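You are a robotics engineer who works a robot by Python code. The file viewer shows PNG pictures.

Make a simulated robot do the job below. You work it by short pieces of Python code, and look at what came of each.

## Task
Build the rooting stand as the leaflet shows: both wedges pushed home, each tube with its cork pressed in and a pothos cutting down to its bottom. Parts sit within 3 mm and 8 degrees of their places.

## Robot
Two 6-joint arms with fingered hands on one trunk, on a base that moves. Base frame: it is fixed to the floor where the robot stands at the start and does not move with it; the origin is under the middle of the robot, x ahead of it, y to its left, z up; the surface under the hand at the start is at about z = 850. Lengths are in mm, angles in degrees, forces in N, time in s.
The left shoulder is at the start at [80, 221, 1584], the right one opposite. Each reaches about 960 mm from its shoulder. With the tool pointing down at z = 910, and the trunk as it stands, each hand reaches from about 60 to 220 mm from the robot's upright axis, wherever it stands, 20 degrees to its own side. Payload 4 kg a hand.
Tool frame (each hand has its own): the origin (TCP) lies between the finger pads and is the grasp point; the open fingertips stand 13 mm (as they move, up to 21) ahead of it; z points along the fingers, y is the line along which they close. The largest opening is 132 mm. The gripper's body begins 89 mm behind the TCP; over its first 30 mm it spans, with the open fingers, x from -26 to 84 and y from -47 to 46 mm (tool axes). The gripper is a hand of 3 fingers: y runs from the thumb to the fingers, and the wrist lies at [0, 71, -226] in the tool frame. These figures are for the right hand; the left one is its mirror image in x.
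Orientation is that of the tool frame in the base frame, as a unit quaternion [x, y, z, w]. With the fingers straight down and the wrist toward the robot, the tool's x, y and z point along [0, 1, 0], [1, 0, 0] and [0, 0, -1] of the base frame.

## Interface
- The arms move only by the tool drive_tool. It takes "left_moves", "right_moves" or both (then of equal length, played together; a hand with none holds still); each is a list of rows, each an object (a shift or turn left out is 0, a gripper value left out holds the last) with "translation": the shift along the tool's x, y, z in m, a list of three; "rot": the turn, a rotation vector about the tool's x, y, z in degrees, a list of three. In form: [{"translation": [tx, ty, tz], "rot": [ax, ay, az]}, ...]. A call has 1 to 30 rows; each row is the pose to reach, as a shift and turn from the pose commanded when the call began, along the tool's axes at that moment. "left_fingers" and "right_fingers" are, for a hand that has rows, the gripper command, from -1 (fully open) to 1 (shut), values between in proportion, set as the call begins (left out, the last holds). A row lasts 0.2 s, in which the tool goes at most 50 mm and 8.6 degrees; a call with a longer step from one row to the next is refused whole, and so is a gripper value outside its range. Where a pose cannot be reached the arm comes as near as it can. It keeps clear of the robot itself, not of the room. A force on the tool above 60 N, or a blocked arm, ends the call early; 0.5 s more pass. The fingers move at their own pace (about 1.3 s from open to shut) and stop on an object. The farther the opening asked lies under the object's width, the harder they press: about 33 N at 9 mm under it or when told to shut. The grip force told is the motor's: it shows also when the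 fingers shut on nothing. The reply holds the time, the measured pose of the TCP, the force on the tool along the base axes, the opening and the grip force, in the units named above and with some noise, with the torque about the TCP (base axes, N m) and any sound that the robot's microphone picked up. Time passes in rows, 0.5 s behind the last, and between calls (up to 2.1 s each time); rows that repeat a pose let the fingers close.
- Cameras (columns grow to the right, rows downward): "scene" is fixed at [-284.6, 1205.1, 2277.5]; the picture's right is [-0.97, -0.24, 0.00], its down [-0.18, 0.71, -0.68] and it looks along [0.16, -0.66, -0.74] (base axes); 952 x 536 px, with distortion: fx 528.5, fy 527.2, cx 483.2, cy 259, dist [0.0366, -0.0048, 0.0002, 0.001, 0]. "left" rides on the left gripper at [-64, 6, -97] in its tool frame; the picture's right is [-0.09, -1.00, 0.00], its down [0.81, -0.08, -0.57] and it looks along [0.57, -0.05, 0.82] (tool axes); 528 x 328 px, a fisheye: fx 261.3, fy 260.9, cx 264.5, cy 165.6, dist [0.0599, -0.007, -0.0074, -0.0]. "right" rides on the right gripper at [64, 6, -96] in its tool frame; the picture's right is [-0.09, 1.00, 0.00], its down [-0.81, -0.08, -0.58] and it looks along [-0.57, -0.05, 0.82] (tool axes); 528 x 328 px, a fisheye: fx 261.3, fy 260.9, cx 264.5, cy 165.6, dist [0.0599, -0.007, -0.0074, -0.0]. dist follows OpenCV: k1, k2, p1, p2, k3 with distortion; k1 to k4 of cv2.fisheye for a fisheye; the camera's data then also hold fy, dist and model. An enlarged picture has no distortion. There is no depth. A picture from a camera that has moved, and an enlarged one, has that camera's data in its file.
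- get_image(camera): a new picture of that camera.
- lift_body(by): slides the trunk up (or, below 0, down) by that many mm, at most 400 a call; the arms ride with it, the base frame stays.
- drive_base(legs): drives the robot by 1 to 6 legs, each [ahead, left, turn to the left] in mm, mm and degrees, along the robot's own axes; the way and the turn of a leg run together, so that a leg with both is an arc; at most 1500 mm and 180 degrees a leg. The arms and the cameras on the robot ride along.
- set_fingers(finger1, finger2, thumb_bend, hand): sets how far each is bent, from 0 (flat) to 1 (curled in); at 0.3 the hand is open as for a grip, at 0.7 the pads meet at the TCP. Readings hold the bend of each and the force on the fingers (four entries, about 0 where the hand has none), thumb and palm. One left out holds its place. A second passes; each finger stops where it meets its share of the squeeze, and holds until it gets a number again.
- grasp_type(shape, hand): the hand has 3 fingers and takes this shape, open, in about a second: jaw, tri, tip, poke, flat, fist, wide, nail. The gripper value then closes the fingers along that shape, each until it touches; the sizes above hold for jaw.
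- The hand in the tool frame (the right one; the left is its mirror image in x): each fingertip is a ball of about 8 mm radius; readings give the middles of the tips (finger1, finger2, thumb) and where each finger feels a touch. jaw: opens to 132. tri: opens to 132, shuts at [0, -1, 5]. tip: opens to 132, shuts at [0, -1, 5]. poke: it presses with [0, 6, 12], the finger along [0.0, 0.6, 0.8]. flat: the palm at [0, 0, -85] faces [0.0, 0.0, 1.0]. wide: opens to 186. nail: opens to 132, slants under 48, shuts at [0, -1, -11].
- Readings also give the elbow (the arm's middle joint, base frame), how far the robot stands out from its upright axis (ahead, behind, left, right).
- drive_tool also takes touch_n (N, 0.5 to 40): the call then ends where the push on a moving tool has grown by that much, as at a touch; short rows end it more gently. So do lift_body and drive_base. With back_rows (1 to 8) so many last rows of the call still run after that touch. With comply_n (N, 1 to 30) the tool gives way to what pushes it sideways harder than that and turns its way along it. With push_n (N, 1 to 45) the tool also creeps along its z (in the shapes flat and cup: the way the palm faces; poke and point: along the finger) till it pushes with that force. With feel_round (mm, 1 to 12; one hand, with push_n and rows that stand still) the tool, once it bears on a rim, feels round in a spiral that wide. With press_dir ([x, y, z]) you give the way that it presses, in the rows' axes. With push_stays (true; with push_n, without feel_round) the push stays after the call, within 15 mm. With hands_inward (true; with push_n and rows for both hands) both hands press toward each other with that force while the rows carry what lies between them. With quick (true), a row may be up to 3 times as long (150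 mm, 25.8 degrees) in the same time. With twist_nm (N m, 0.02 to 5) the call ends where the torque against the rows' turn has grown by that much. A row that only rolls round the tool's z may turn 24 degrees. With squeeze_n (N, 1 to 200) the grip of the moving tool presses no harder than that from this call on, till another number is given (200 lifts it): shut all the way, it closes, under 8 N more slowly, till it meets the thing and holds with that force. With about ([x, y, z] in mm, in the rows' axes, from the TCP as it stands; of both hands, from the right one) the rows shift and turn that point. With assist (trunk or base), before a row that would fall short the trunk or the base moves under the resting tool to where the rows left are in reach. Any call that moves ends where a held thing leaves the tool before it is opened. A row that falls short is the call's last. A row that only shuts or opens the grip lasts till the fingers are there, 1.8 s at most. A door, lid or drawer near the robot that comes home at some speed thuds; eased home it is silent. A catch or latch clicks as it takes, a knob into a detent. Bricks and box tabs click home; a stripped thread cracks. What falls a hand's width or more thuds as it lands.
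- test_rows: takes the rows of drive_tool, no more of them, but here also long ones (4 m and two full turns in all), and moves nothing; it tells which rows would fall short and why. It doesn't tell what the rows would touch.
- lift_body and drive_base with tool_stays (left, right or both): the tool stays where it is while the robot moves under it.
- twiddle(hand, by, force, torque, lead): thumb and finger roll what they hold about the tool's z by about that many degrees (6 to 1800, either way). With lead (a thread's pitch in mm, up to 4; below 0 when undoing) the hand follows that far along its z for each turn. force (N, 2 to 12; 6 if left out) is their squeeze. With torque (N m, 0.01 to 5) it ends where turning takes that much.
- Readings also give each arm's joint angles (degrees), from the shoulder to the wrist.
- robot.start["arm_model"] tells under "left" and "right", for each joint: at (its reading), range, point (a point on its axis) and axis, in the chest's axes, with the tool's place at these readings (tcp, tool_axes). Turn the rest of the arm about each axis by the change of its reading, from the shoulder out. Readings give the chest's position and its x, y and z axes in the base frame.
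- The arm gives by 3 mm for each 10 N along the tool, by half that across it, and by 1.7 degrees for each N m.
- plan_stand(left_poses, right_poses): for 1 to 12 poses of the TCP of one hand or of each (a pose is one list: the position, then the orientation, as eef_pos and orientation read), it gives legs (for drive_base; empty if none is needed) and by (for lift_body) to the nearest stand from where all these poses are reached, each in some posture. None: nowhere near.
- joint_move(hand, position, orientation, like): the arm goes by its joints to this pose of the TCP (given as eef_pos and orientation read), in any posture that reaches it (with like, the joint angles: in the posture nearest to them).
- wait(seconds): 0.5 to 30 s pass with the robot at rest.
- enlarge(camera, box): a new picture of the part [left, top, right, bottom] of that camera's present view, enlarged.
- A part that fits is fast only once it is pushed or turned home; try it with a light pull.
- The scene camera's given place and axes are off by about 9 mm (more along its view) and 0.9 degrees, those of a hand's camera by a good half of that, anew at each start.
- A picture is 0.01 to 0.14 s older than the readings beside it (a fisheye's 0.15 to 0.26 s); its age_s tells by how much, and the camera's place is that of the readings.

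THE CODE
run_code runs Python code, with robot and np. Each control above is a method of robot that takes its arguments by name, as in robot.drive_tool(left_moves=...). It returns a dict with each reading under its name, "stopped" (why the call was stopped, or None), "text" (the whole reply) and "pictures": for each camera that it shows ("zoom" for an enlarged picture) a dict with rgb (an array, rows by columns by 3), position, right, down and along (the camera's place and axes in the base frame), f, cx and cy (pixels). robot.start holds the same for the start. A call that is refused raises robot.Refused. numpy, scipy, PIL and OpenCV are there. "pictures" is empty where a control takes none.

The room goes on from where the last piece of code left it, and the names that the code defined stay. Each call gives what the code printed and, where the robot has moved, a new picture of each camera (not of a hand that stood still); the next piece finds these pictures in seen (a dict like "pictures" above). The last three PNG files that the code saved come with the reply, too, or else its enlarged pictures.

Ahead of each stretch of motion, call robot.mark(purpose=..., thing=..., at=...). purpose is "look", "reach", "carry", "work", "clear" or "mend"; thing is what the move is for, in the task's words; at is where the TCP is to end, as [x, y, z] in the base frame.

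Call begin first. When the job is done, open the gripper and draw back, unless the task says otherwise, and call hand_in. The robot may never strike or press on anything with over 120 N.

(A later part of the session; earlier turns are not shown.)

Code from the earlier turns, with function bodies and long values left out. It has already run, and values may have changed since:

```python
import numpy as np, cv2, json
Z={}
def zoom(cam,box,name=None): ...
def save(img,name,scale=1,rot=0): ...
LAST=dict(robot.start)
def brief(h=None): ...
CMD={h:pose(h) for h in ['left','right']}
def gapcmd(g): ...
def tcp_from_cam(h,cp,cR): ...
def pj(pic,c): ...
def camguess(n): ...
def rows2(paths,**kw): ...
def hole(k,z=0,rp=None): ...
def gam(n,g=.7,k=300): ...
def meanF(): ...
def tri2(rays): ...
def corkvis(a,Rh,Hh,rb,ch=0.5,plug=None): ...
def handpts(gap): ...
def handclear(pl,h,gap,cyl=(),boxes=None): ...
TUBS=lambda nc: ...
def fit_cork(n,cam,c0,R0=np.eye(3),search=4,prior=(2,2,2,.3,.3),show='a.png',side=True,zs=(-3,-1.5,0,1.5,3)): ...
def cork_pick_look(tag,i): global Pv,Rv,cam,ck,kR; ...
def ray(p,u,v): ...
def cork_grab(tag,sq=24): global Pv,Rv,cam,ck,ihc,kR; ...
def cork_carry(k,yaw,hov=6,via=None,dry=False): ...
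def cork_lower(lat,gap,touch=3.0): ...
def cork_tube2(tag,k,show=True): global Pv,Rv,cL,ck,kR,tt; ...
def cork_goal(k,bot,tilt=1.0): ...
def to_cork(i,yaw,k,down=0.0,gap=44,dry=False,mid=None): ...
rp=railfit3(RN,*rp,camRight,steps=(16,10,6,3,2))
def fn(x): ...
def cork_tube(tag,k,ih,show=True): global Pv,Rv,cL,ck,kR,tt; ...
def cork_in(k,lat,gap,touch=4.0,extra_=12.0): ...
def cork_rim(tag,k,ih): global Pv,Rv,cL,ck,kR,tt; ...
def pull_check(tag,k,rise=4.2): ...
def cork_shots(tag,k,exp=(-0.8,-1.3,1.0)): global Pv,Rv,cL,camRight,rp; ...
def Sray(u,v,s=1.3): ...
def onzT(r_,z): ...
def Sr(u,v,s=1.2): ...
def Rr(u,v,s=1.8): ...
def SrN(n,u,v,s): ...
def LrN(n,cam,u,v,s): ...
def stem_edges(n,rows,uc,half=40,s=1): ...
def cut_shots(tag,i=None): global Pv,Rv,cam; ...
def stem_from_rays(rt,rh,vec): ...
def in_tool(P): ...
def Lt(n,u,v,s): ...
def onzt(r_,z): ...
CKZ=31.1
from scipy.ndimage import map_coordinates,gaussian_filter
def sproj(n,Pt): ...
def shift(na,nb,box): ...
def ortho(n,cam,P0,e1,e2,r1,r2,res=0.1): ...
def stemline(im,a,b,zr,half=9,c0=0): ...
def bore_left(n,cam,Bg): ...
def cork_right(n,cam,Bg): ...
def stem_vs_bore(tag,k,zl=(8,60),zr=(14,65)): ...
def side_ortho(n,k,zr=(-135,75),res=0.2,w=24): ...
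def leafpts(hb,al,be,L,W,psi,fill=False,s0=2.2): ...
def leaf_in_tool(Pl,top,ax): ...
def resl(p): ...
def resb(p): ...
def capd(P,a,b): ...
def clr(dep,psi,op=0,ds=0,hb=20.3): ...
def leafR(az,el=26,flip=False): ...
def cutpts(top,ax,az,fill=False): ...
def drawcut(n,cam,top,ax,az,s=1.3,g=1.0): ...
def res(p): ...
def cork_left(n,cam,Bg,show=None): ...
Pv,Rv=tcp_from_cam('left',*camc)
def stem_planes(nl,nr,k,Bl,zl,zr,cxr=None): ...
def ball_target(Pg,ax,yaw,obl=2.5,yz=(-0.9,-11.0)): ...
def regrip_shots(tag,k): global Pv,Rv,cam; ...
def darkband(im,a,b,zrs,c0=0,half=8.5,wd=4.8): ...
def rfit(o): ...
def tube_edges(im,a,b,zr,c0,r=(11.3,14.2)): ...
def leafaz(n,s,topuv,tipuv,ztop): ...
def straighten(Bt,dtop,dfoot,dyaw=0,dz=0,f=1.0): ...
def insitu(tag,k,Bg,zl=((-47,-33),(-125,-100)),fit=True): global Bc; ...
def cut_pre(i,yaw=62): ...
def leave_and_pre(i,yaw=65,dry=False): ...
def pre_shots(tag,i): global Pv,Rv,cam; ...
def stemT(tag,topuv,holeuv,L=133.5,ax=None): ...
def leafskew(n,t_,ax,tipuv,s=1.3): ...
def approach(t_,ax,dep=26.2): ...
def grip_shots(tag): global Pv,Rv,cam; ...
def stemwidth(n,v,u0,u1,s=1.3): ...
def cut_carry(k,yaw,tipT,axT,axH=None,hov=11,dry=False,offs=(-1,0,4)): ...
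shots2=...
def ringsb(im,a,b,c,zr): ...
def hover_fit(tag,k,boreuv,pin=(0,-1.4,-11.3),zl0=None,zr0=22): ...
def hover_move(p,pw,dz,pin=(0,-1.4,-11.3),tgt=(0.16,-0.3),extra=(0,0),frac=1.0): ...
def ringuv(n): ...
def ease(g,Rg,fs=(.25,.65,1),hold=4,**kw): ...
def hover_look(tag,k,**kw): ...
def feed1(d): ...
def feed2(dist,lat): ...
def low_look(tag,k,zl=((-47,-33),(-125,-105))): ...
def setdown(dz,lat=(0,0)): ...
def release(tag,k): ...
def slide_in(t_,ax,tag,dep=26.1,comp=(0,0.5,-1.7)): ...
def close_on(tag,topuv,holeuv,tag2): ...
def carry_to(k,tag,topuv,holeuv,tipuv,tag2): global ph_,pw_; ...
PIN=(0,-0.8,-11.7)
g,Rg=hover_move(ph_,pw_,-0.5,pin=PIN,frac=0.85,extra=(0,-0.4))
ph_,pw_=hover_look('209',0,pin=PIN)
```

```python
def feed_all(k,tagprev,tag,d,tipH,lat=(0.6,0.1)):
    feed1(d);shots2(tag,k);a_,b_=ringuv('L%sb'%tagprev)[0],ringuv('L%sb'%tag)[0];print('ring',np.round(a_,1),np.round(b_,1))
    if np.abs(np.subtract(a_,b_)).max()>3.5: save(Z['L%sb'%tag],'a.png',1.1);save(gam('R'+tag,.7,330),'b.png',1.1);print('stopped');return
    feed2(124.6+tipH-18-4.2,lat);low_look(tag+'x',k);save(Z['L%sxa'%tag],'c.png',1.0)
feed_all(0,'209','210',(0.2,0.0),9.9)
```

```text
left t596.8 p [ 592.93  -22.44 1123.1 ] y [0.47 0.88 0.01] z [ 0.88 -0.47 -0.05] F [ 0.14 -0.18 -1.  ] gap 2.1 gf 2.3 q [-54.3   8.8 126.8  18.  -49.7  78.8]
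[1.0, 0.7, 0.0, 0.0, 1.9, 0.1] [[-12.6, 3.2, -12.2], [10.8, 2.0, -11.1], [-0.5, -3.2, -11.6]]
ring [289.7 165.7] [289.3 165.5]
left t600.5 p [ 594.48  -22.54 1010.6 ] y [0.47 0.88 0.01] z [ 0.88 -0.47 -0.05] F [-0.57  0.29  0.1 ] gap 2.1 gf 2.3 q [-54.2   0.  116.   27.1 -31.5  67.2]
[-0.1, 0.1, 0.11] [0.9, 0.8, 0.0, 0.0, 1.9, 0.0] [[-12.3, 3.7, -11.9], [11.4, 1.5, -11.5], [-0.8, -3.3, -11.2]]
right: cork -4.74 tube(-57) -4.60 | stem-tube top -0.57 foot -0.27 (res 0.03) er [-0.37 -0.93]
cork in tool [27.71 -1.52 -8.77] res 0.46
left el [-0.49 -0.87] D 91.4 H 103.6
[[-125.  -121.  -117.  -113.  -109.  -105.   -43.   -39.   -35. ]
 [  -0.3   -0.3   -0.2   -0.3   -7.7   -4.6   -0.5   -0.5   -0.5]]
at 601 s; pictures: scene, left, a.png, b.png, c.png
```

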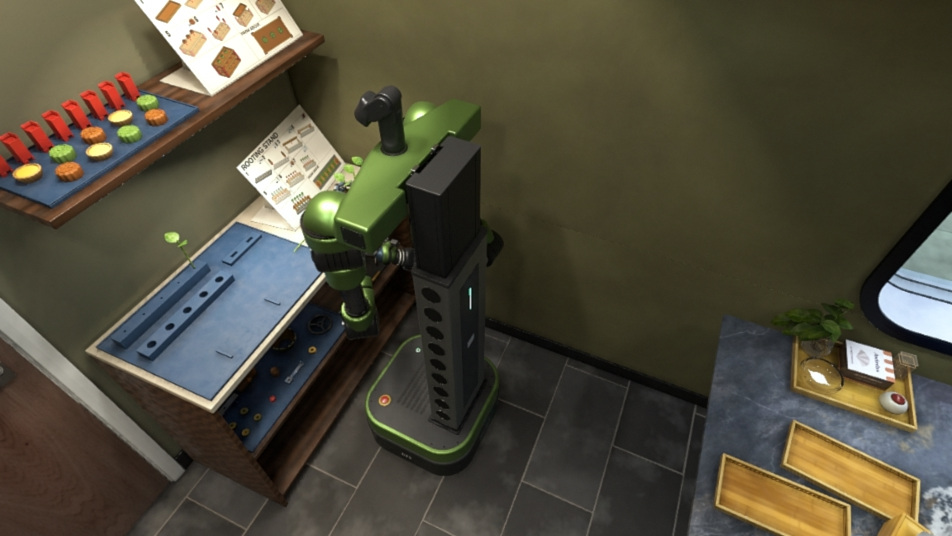

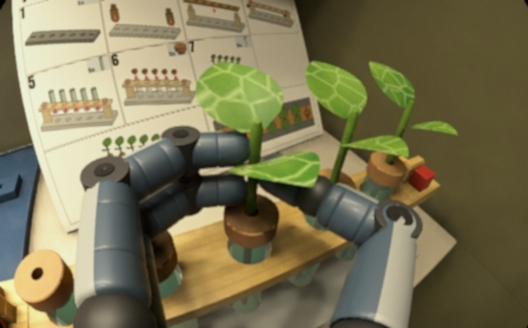

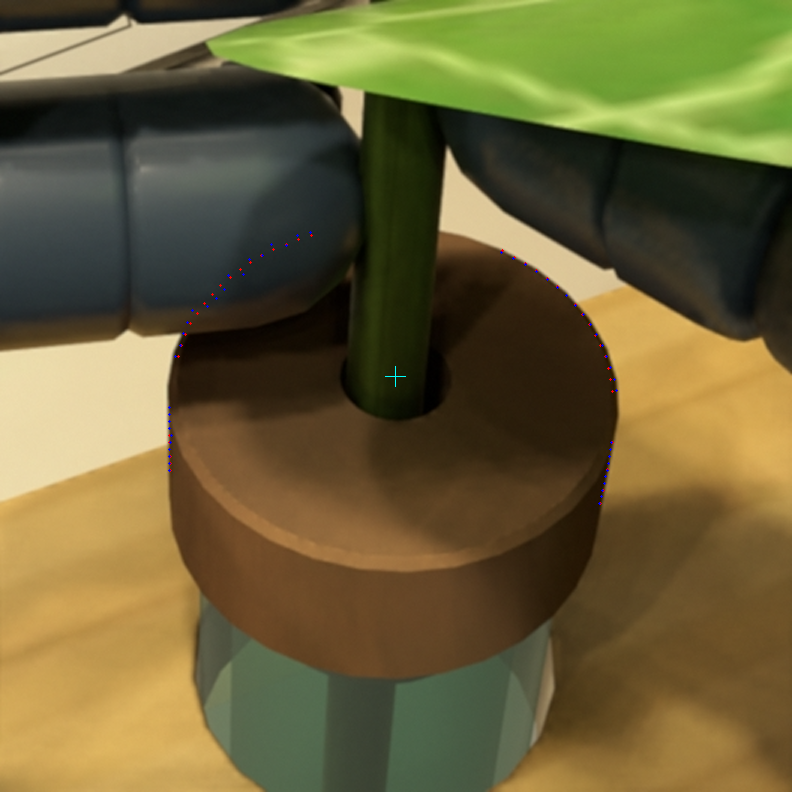

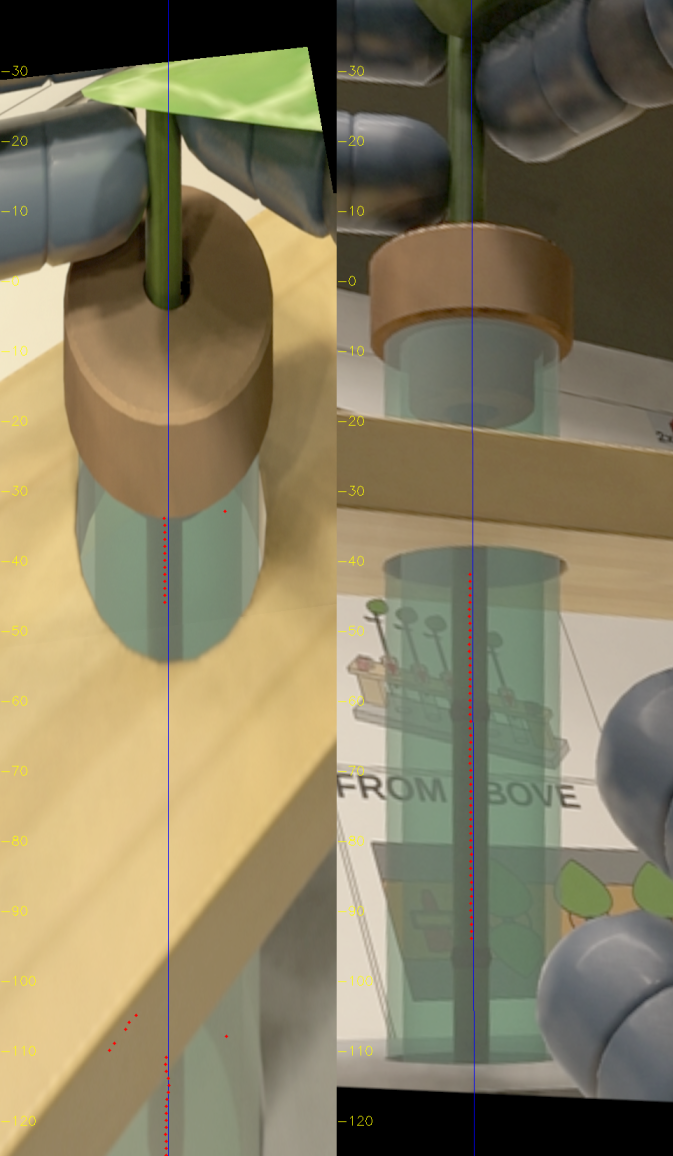

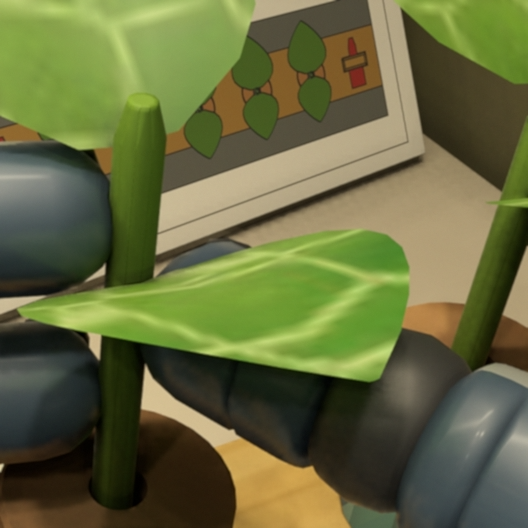

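```python
def down_and_release(k,tagprev,tag,dz,lat=(0,0)):
    setdown(dz,lat);Z['L%sa'%tag]=zoom('left',[225,100,345,220]);s=shift('L%sa'%tagprev,'L%sa'%tag,(120,88,180,135));print('top moved',s)
    if s[1]<-0.8 and LAST['left_mean force'][2]>0.3: release(tag+'r',k)
    else: low_look(tag,k);print('not released')
down_and_release(0,'210x','211',3.7,(-0.1,-0.3))
```

```text
left t602.0 p [ 594.37  -21.95 1006.8 ] y [0.47 0.88 0.01] z [ 0.88 -0.47 -0.05] F [-0.14  0.69  1.5 ] gap 2.1 gf 2.0 q [-54.2  -0.1 115.5  27.4 -31.   66.8]
mean F [0.01, 0.53, 0.46] [0.9, 0.8, 0.0, 0.0, 1.9, 0.0] [[-12.1, 2.6, -11.6], [11.0, 1.4, -10.5], [-0.1, -2.9, -12.5]]
top moved [ 1.21 -2.01]
left t603.6 p [ 594.38  -22.05 1006.6 ] y [0.47 0.88 0.01] z [ 0.88 -0.47 -0.05] F [-0.18  0.37  0.3 ] gap 26.9 gf 0.0 q [-54.2  -0.1 115.5  27.5 -31.   66.8]
[0.03, -0.04, 0.17] [0.1, 0.1, 0.0, 0.0, 0.0, 0.1]
right: cork -4.74 tube(-57) -4.55 | stem-tube top -0.39 foot -0.47 (res 0.02) er [-0.37 -0.93]
cork in tool [24.37 -1.12 -9.26] res 0.50
left el [-0.49 -0.87] D 91.2 H 100.1
[[-125.  -121.  -117.  -113.  -109.  -105.   -43.   -39.   -35. ]
 [  -0.5   -0.4   -0.4   -0.    -0.3   -6.6   -0.5   -0.5   -0.5]]
at 604 s; pictures: scene, left, b.png, a.png, c.png
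```

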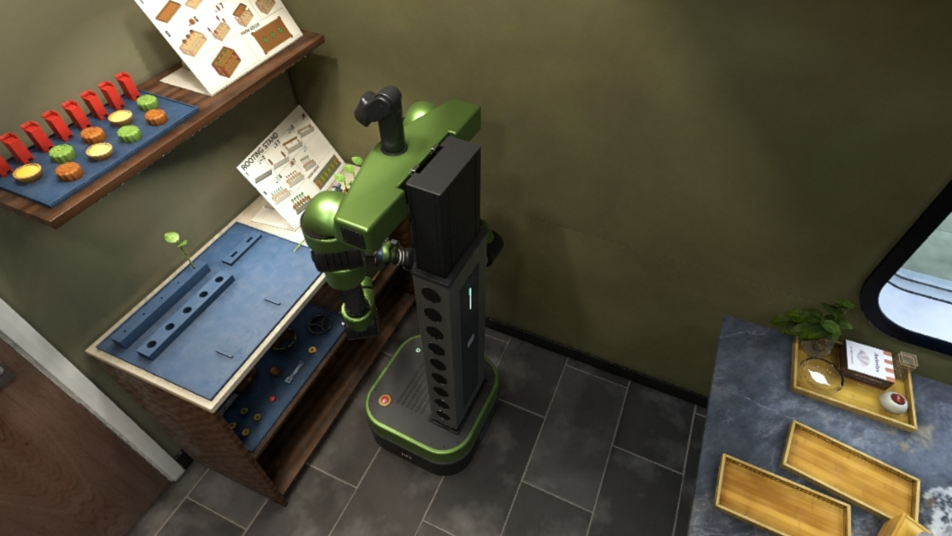

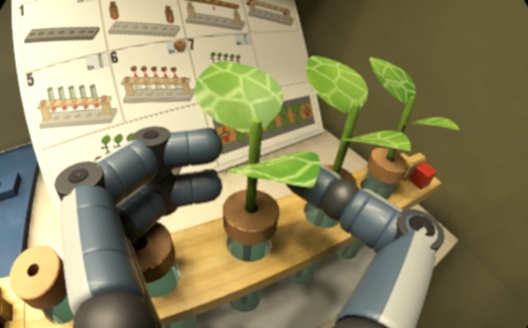

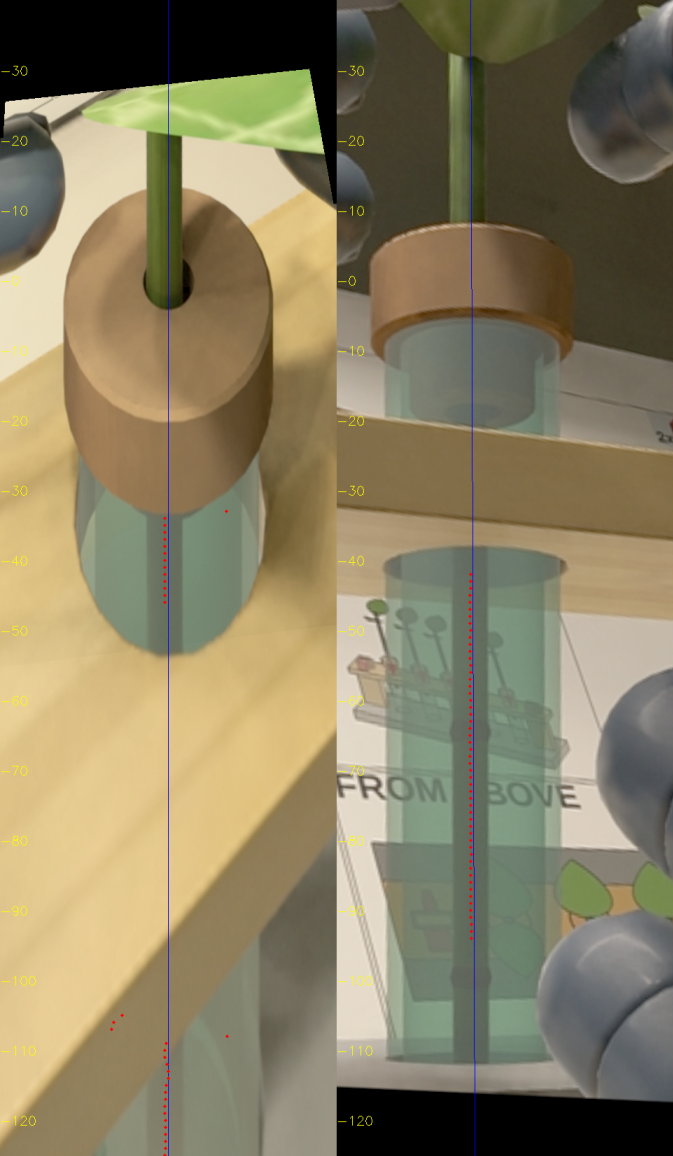

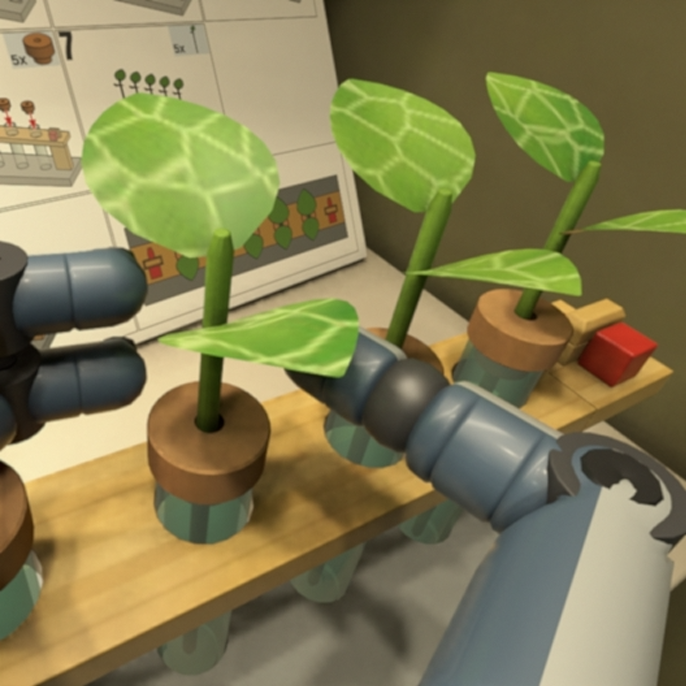

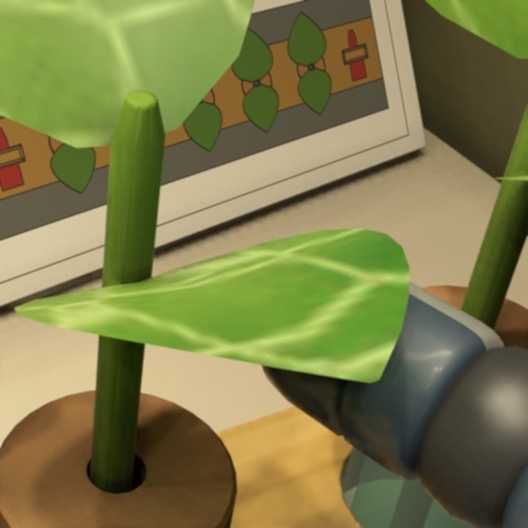

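```python
r=leave_and_pre(0)
pre_shots('212',0);Z['R212']=zoom('right',[320,0,500,170]);save(gam('R212',.7,330),'c.png',1.5);print(Pv,CMD['left'][0]-Pv)
```

```text
left t608.6 p [ 824.54  494.43 1011.8 ] y [ 0.42  0.91 -0.02] z [ 0.9  -0.42 -0.09] F [-0.22  0.06  0.7 ] gap 28.9 gf 0.2 q [ 26.   18.   94.2  87.4 -92.1  26. ]
[ 827.19  493.99 1010.3 ] [-0.07 -2.16 -0.06]
at 609 s; pictures: scene, left, a.png, b.png, c.png
```

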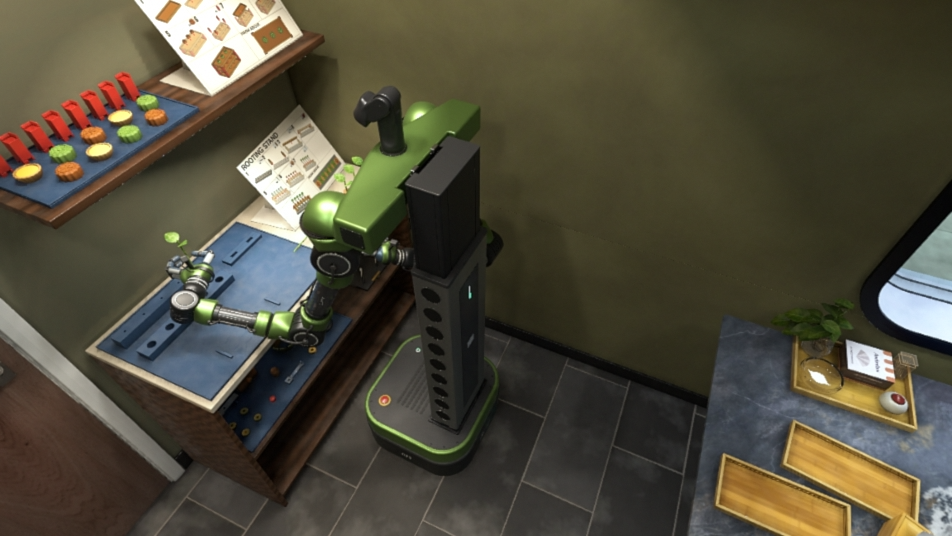

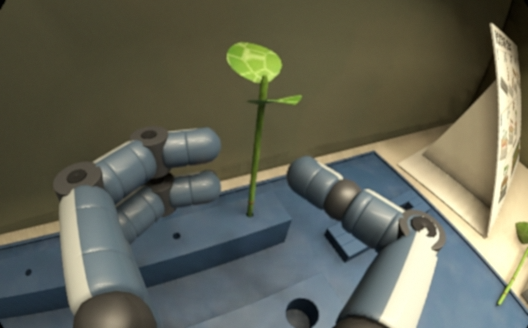

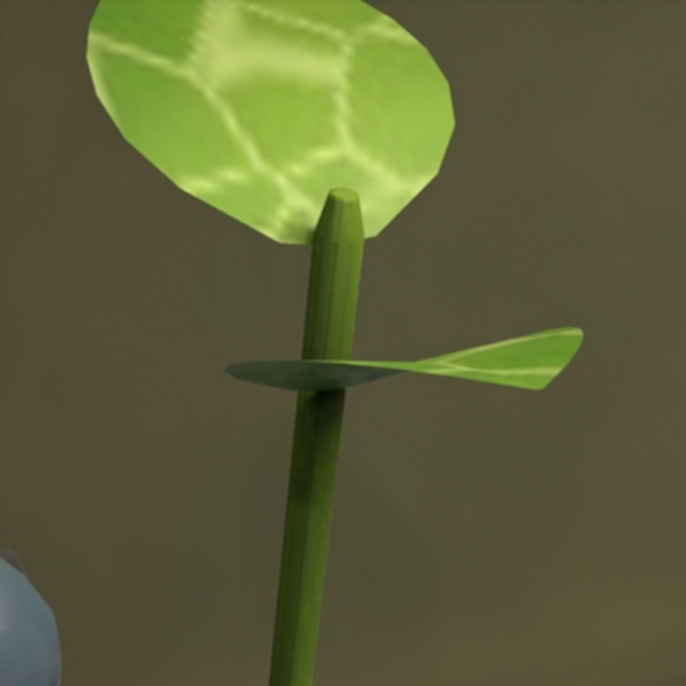

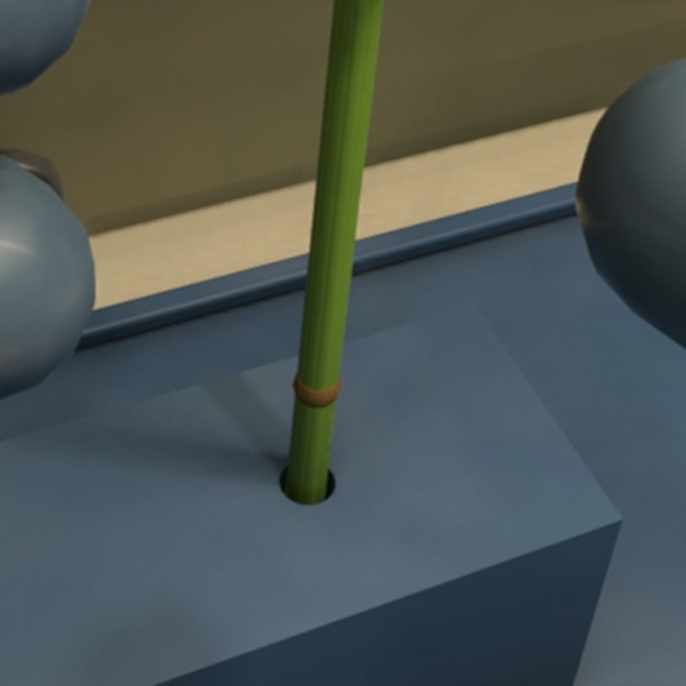

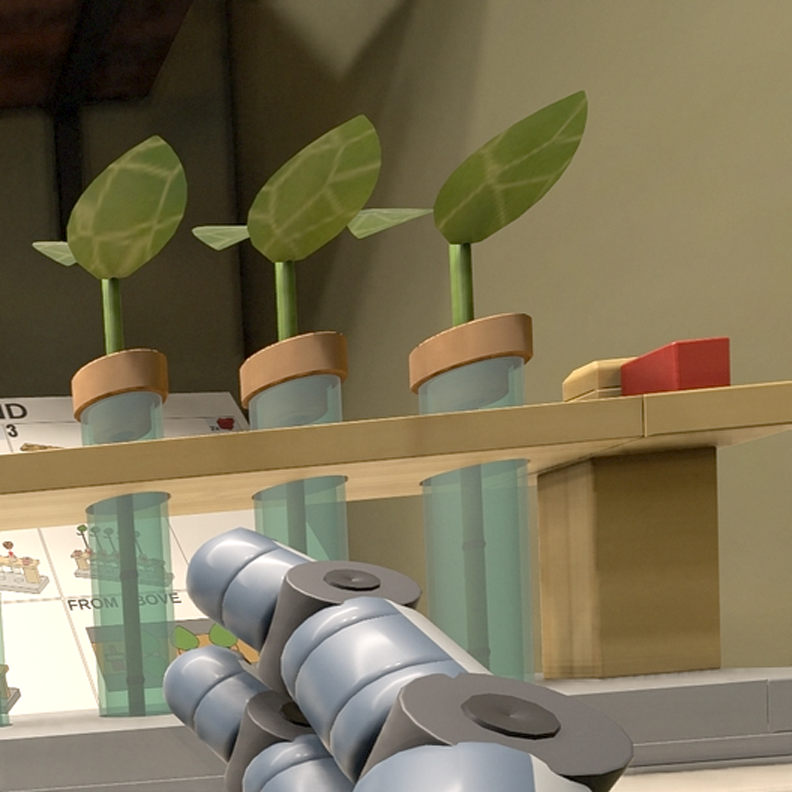

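```python
t_,h_,f_=stemT('212',(343,194),(307,484));ax=(h_-t_)/np.linalg.norm(h_-t_);print(t_,h_,ax.round(4),leafskew('L212a',t_,ax,(541,389)))
slide_in(t_,ax,'213',dep=26.3,comp=(0,1.2,-1.7))
```

```text
[-23.85  -3.89  62.57] [109.55  -2.78  67.32] [1.   0.01 0.04] (np.float64(-28.7), array([-0. , -1.1]))
left t610.5 p [ 887.43  461.31 1004.4 ] y [ 0.42  0.91 -0.  ] z [ 0.9  -0.42 -0.09] F [-0.69 -0.14 -0.3 ] gap 25.4 gf 0.0 q [ 19.8  24.8  82.8  84.9 -86.2  21.3]
[[-12.1, 20.2, -11.3], [11.7, 20.4, -10.7], [0.6, -21.6, -11.6]]
at 611 s; pictures: scene, left, a.png, b.png
```

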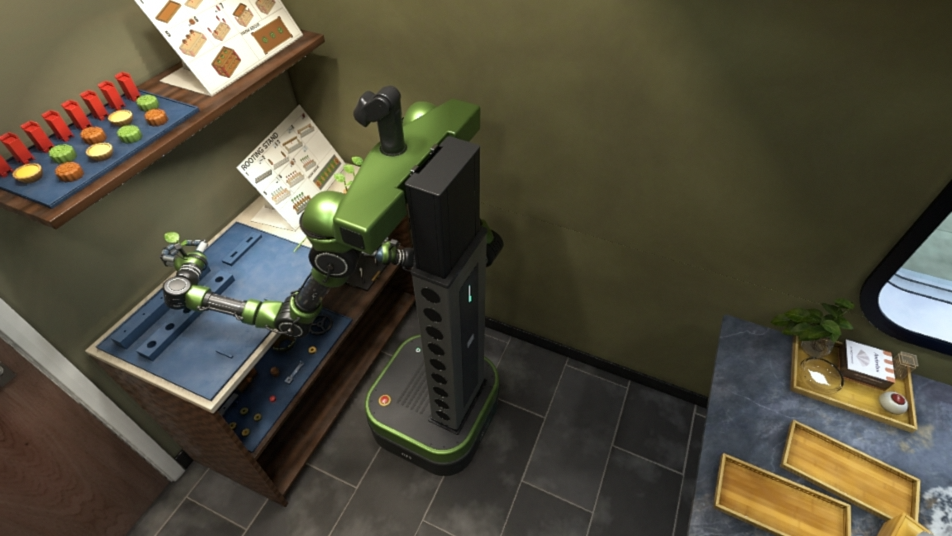

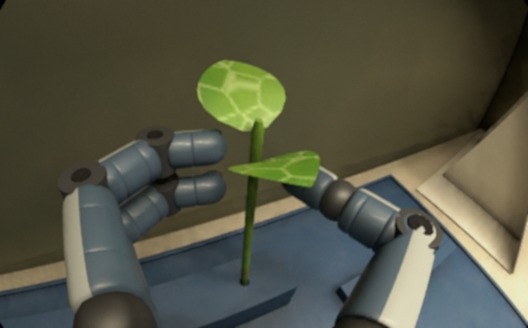

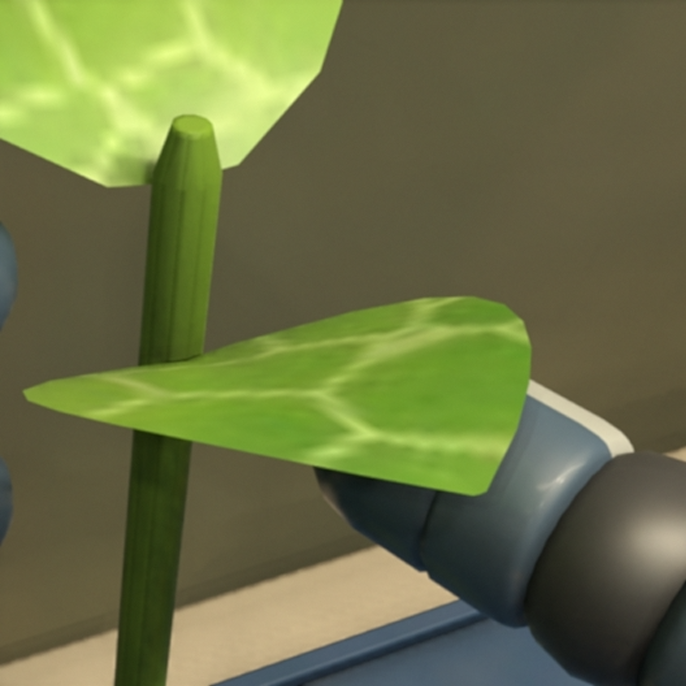

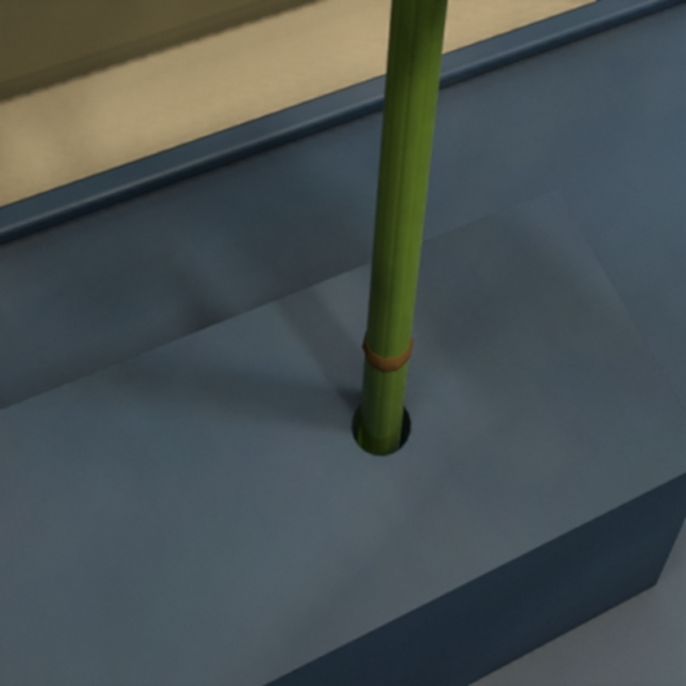

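```python
t_,h_,f_=stemT('213',(193,124),(381,427));P=f_(0);print(t_,P,((h_-t_)/133.5).round(4))
if abs(P[2]+10.3)<1.0 and abs(t_[0]+26.2)<0.6 and abs(P[1]+0.9)<0.8:
    p0,R0=CMD['left'];r=rows2({'left':[(p0,R0)]*6},left_fingers=gapcmd(0.8),squeeze_n=2);brief('left');print(LAST['left_fingertips'],LAST['left_finger forces'],r.get('left_touch'),LAST['left_mean force']);grip_shots('214')
```

```text
[-26.04  -0.71 -10.65] [ 0.   -0.79 -9.7 ] [ 1.   -0.    0.04]
left t612.7 p [ 887.33  461.29 1004.4 ] y [ 0.42  0.91 -0.01] z [ 0.91 -0.42 -0.09] F [-0.24  0.16 -0.2 ] gap 2.2 gf 2.1 q [ 19.8  24.8  82.8  84.9 -86.2  21.3]
[[-12.6, 9.3, -10.2], [11.4, 9.9, -10.8], [-0.1, -9.5, -12.2]] [1.9, 0.4, 0.1, 0.0, 2.3, 0.0] [[-10.5, 2.6, -11.0], [11.1, 1.8, -9.7], [0.0, -3.5, -11.1]] [-0.16, 0.05, -0.19]
at 613 s; pictures: scene, left, a.png, b.png
```

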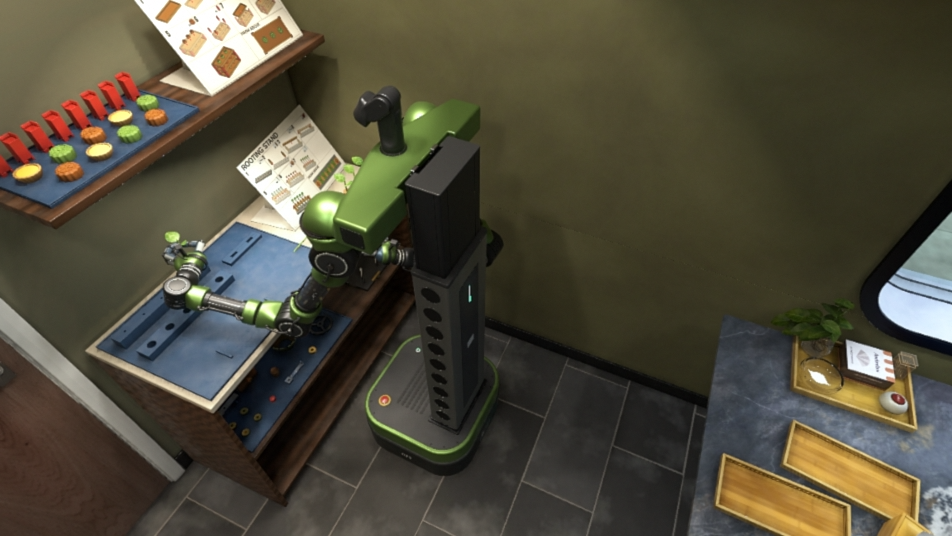

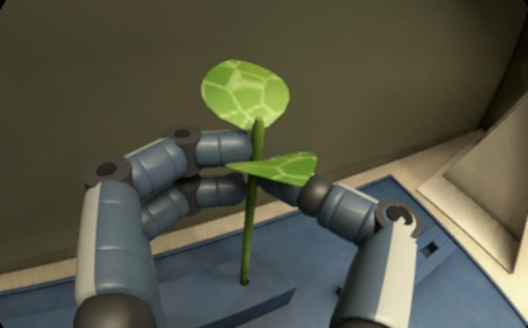

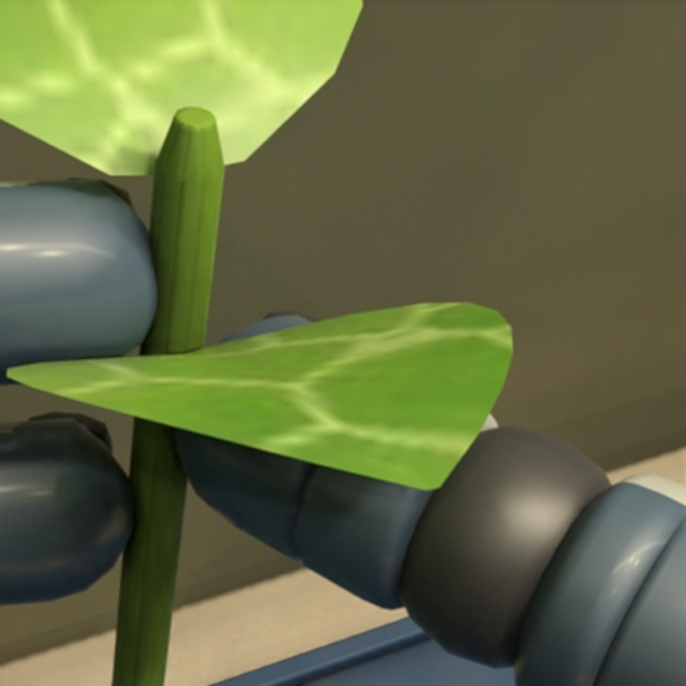

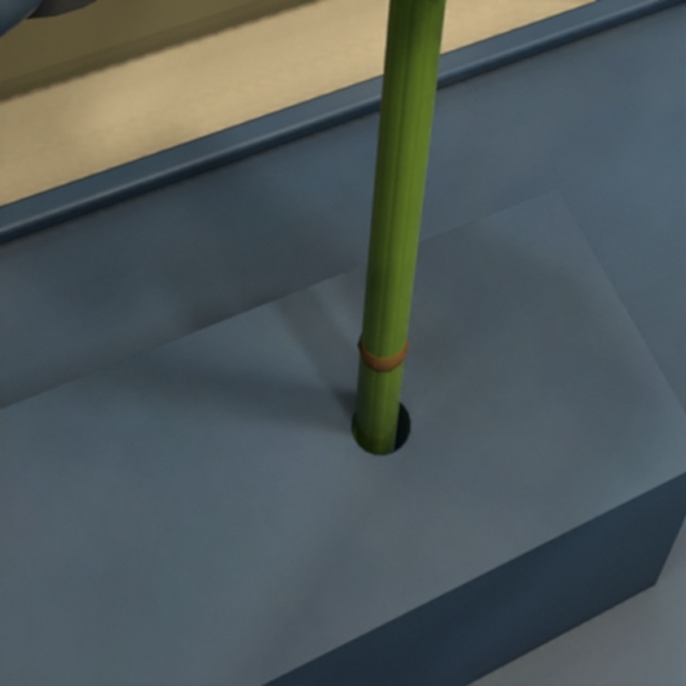

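```python
carry_to(1,'214',(194,117),(376,427),(436,489),'215')
```

```text
[-26.81  -0.72 -11.12] [  0.    -0.67 -10.14] [1.   0.   0.04] (np.float64(-23.1), array([0. , 0.2]))
tip path [[876, 466, 871], [877, 465, 905], [843, 459, 924], [807, 446, 936], [776, 421, 940], [748, 392, 943]] ... [[635, 230, 987], [619, 194, 997], [606, 155, 1002], [597, 115, 1002], [589, 75, 1001], [585, 48, 996], [584, 37, 994]] 17
left t618.1 p [ 591.16   34.43 1141.  ] y [0.38 0.93 0.  ] z [ 0.92 -0.38 -0.03] F [ 0.24 -0.16  0.  ] gap 2.2 gf 2.0 q [-52.5   4.9 135.1  12.7 -52.1  83. ]
[1.5, 0.7, 0.0, 0.1, 2.4, 0.1] [[-10.4, 3.0, -11.5], [12.0, 3.0, -8.9], [-1.7, -3.1, -10.4]]
rings in the picture [(244.2, 138.8)]
cork fit dz -3.3 res 0.27 bore-model [2.2 3.  0.6] rings L [34.4 67.9] R [33.8] z0 2.5 res [-1.2  2.4  1.1 -2.5 -0.3 -0.1  0.2  0.9 -1.5]
stem-bore at cork top [7.34 5.9 ] lean deg [-3.01 -3.01] tip height 10.6 pinch over cork 156.7
at 618 s; pictures: scene, left, a.png, o.png, b.png
```

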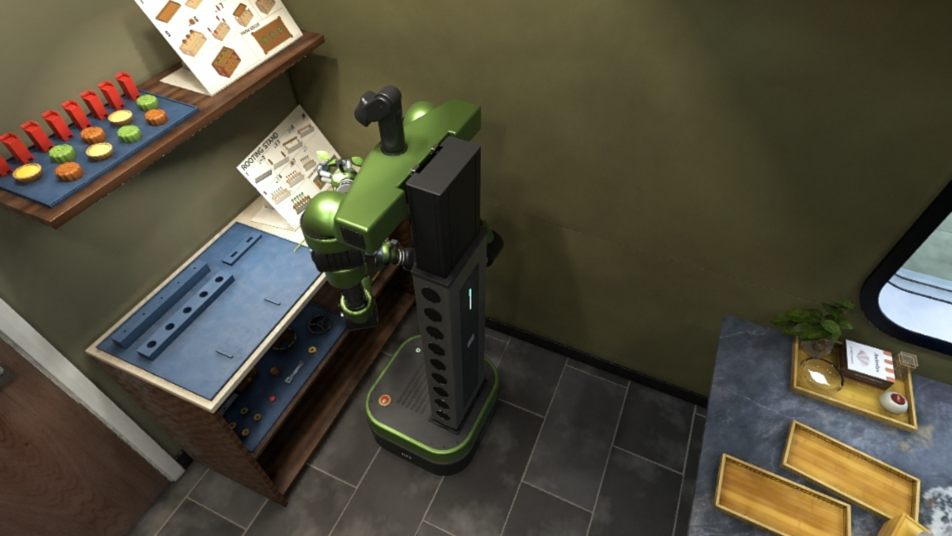

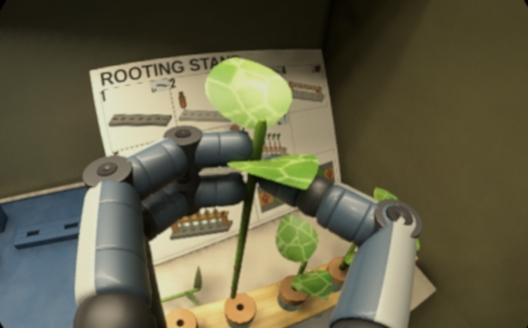

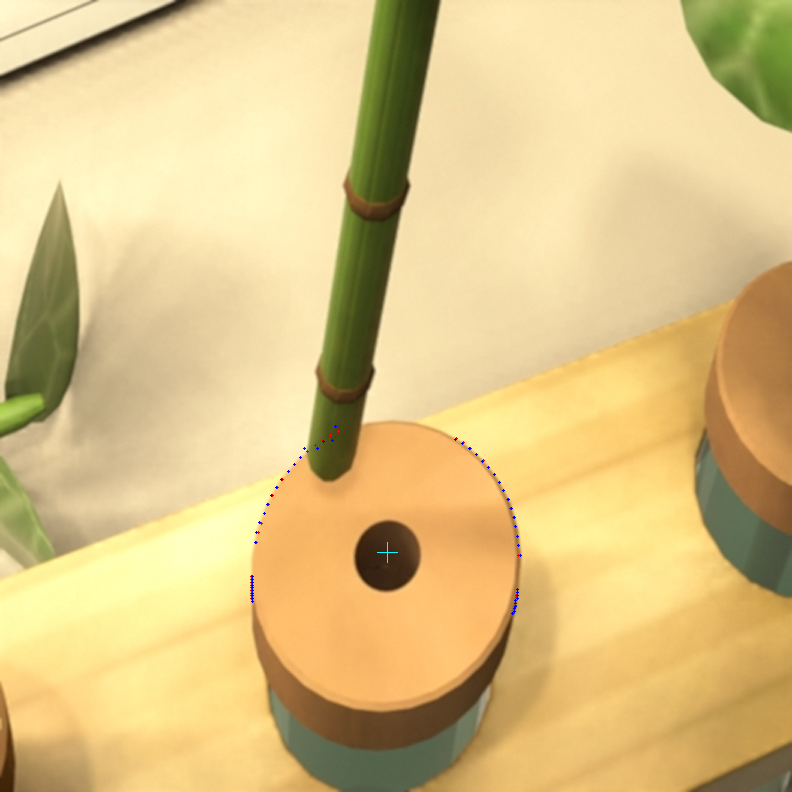

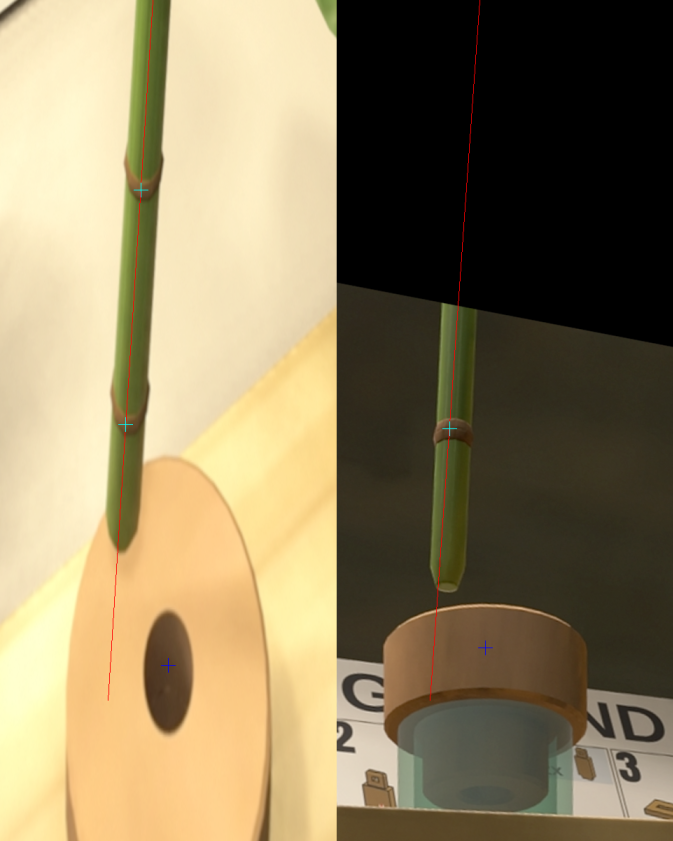

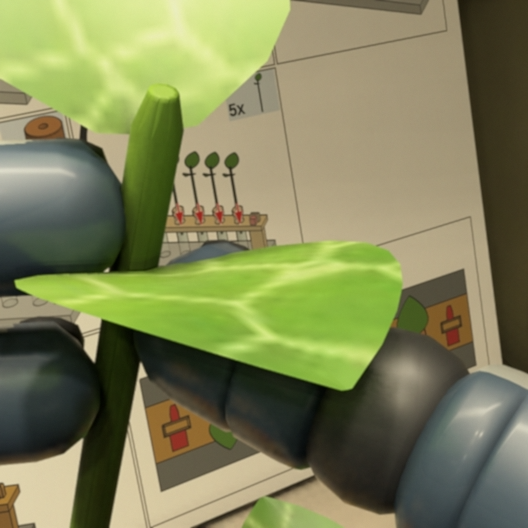

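```python
_stemline0=stemline
def stemline(im,a,b,zr,half=9,c0=0):
    c,o,s=_stemline0(im,a,b,zr,half,c0);F=gaussian_filter(np.log(im+10),(4,0.9,0));G=np.linalg.norm(np.gradient(F,axis=1),axis=2);x0=np.median(o[:,1]-np.polyval([c[0],0],o[:,0]));c=np.array([c[0],x0])
    for win in(14,6):
        out=[]
        for j in range(0,len(b),5):
            if not zr[0]<=b[j]<=zr[1]: continue
            i=int(round((np.polyval(c,b[j])-a[0])/0.1))
            if im[max(0,j-12):j+13,i-45:i+46].max(2).min()==0: continue
            e=[]
            for sg in(-1,1):
                q=np.arange(i+sg*25-win,i+sg*25+win+1);m=q[G[j,q].argmax()];w=G[j,m-2:m+3]**3;e.append((a[m-2:m+3]*w).sum()/w.sum())
            if 4.5<e[1]-e[0]<5.7: out.append((b[j],(e[0]+e[1])/2,e[1]-e[0]))
        o=np.array(out);c,s=rfit(o)
    return c,o,s
PIN=(0,-0.4,-10.3);cl=camguess('L215b');Bp=hole(1,CKZ,rp)+[2.0,2.5,0.6];uv=(pj(Z['L215b'],(Bp[None]-cl[0])@cl[1])[0]+.5)*1.3-.5
ph_,pw_=hover_fit('215',1,uv,pin=PIN)
Pv,Rv=tcp_from_cam('left',*cl);axw=-np.r_[ph_[2:4],1];print('stem axis in tool',(Rv.T@axw).round(4),np.degrees(Rv.T@axw)[1:].round(2))
```

```text
cork fit dz -3.3 res 0.26 bore-model [2.2 3.  0.6] rings L [34.3 67.9] R [33.8] z0 2.5 res [-0.4  0.9  0.6 -1.3  0.2 -0.2  0.   0.5 -0.8]
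stem-bore at cork top [7.23 5.23] lean deg [-2.95 -2.52] tip height 10.6 pinch over cork 156.7
stem axis in tool [1.   0.06 0.06] [3.34 3.61]
at 618 s; pictures: a.png, o.png
```

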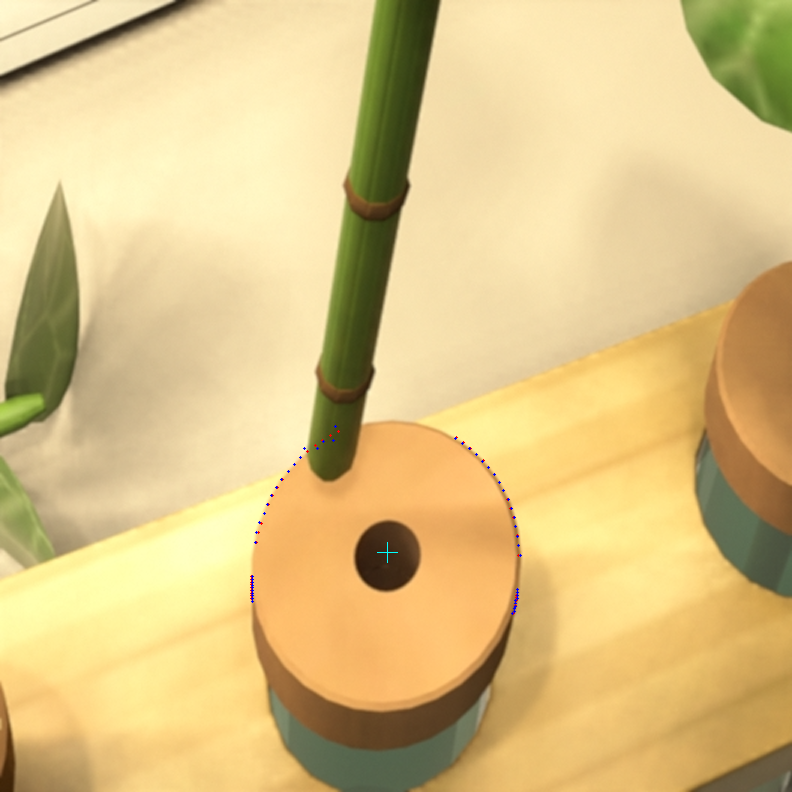

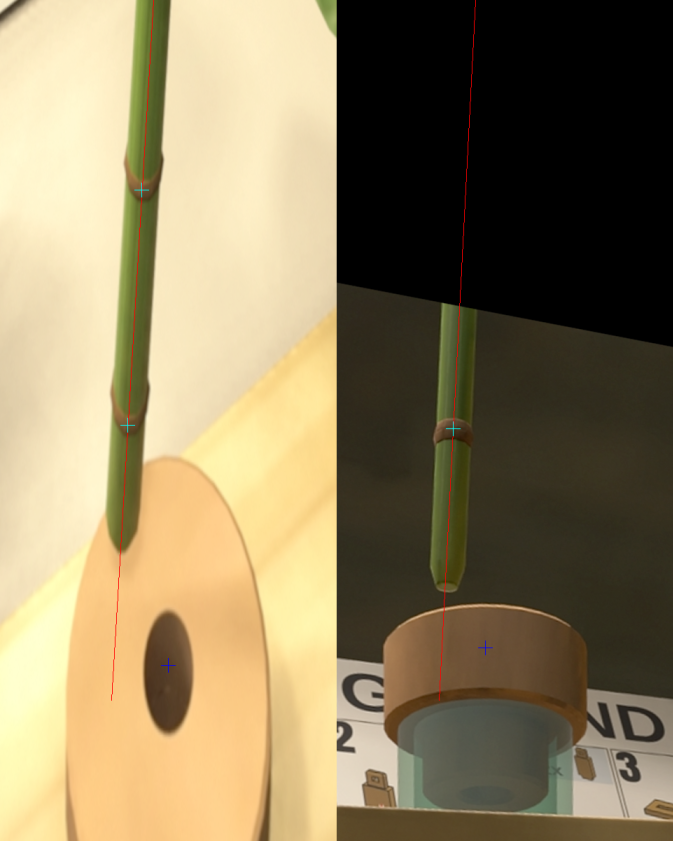

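```python
Rlevel=CMD['left'][1].copy()
g,Rg=hover_move(ph_,pw_,-1.0,pin=PIN,frac=0.95,extra=(0,-0.3));print(g-CMD['left'][0])
r=ease(g,Rg,fs=(.15,.45,.8,1));brief('left');print(LAST['left_finger forces']);ph_,pw_=hover_look('216',1,pin=PIN)
```

```text
[ 0.81  0.22 -1.01]
left t619.8 p [ 591.98   34.9  1139.8 ] y [ 0.38  0.92 -0.05] z [ 0.92 -0.38 -0.07] F [ 0.61  0.53 -0.1 ] gap 2.2 gf 1.7 q [-52.3   5.3 135.4  13.1 -52.7  86.6]
[1.7, 0.7, 0.0, 0.1, 2.4, 0.0]
rings in the picture [(245.2, 139.0), (222.7, 262.2)]
cork fit dz -2.6 res 0.25 bore-model [2.  2.1 0.6] rings L [24.  61.8] R [35.2] z0 2.5 res [-0.8  1.4  0.5 -1.1  0.2 -0.7  0.3  0.8 -0.9]
stem-bore at cork top [0.14 1.42] lean deg [ 0.14 -0.6 ] tip height 9.2 pinch over cork 156.3
at 620 s; pictures: scene, left, a.png, o.png
```

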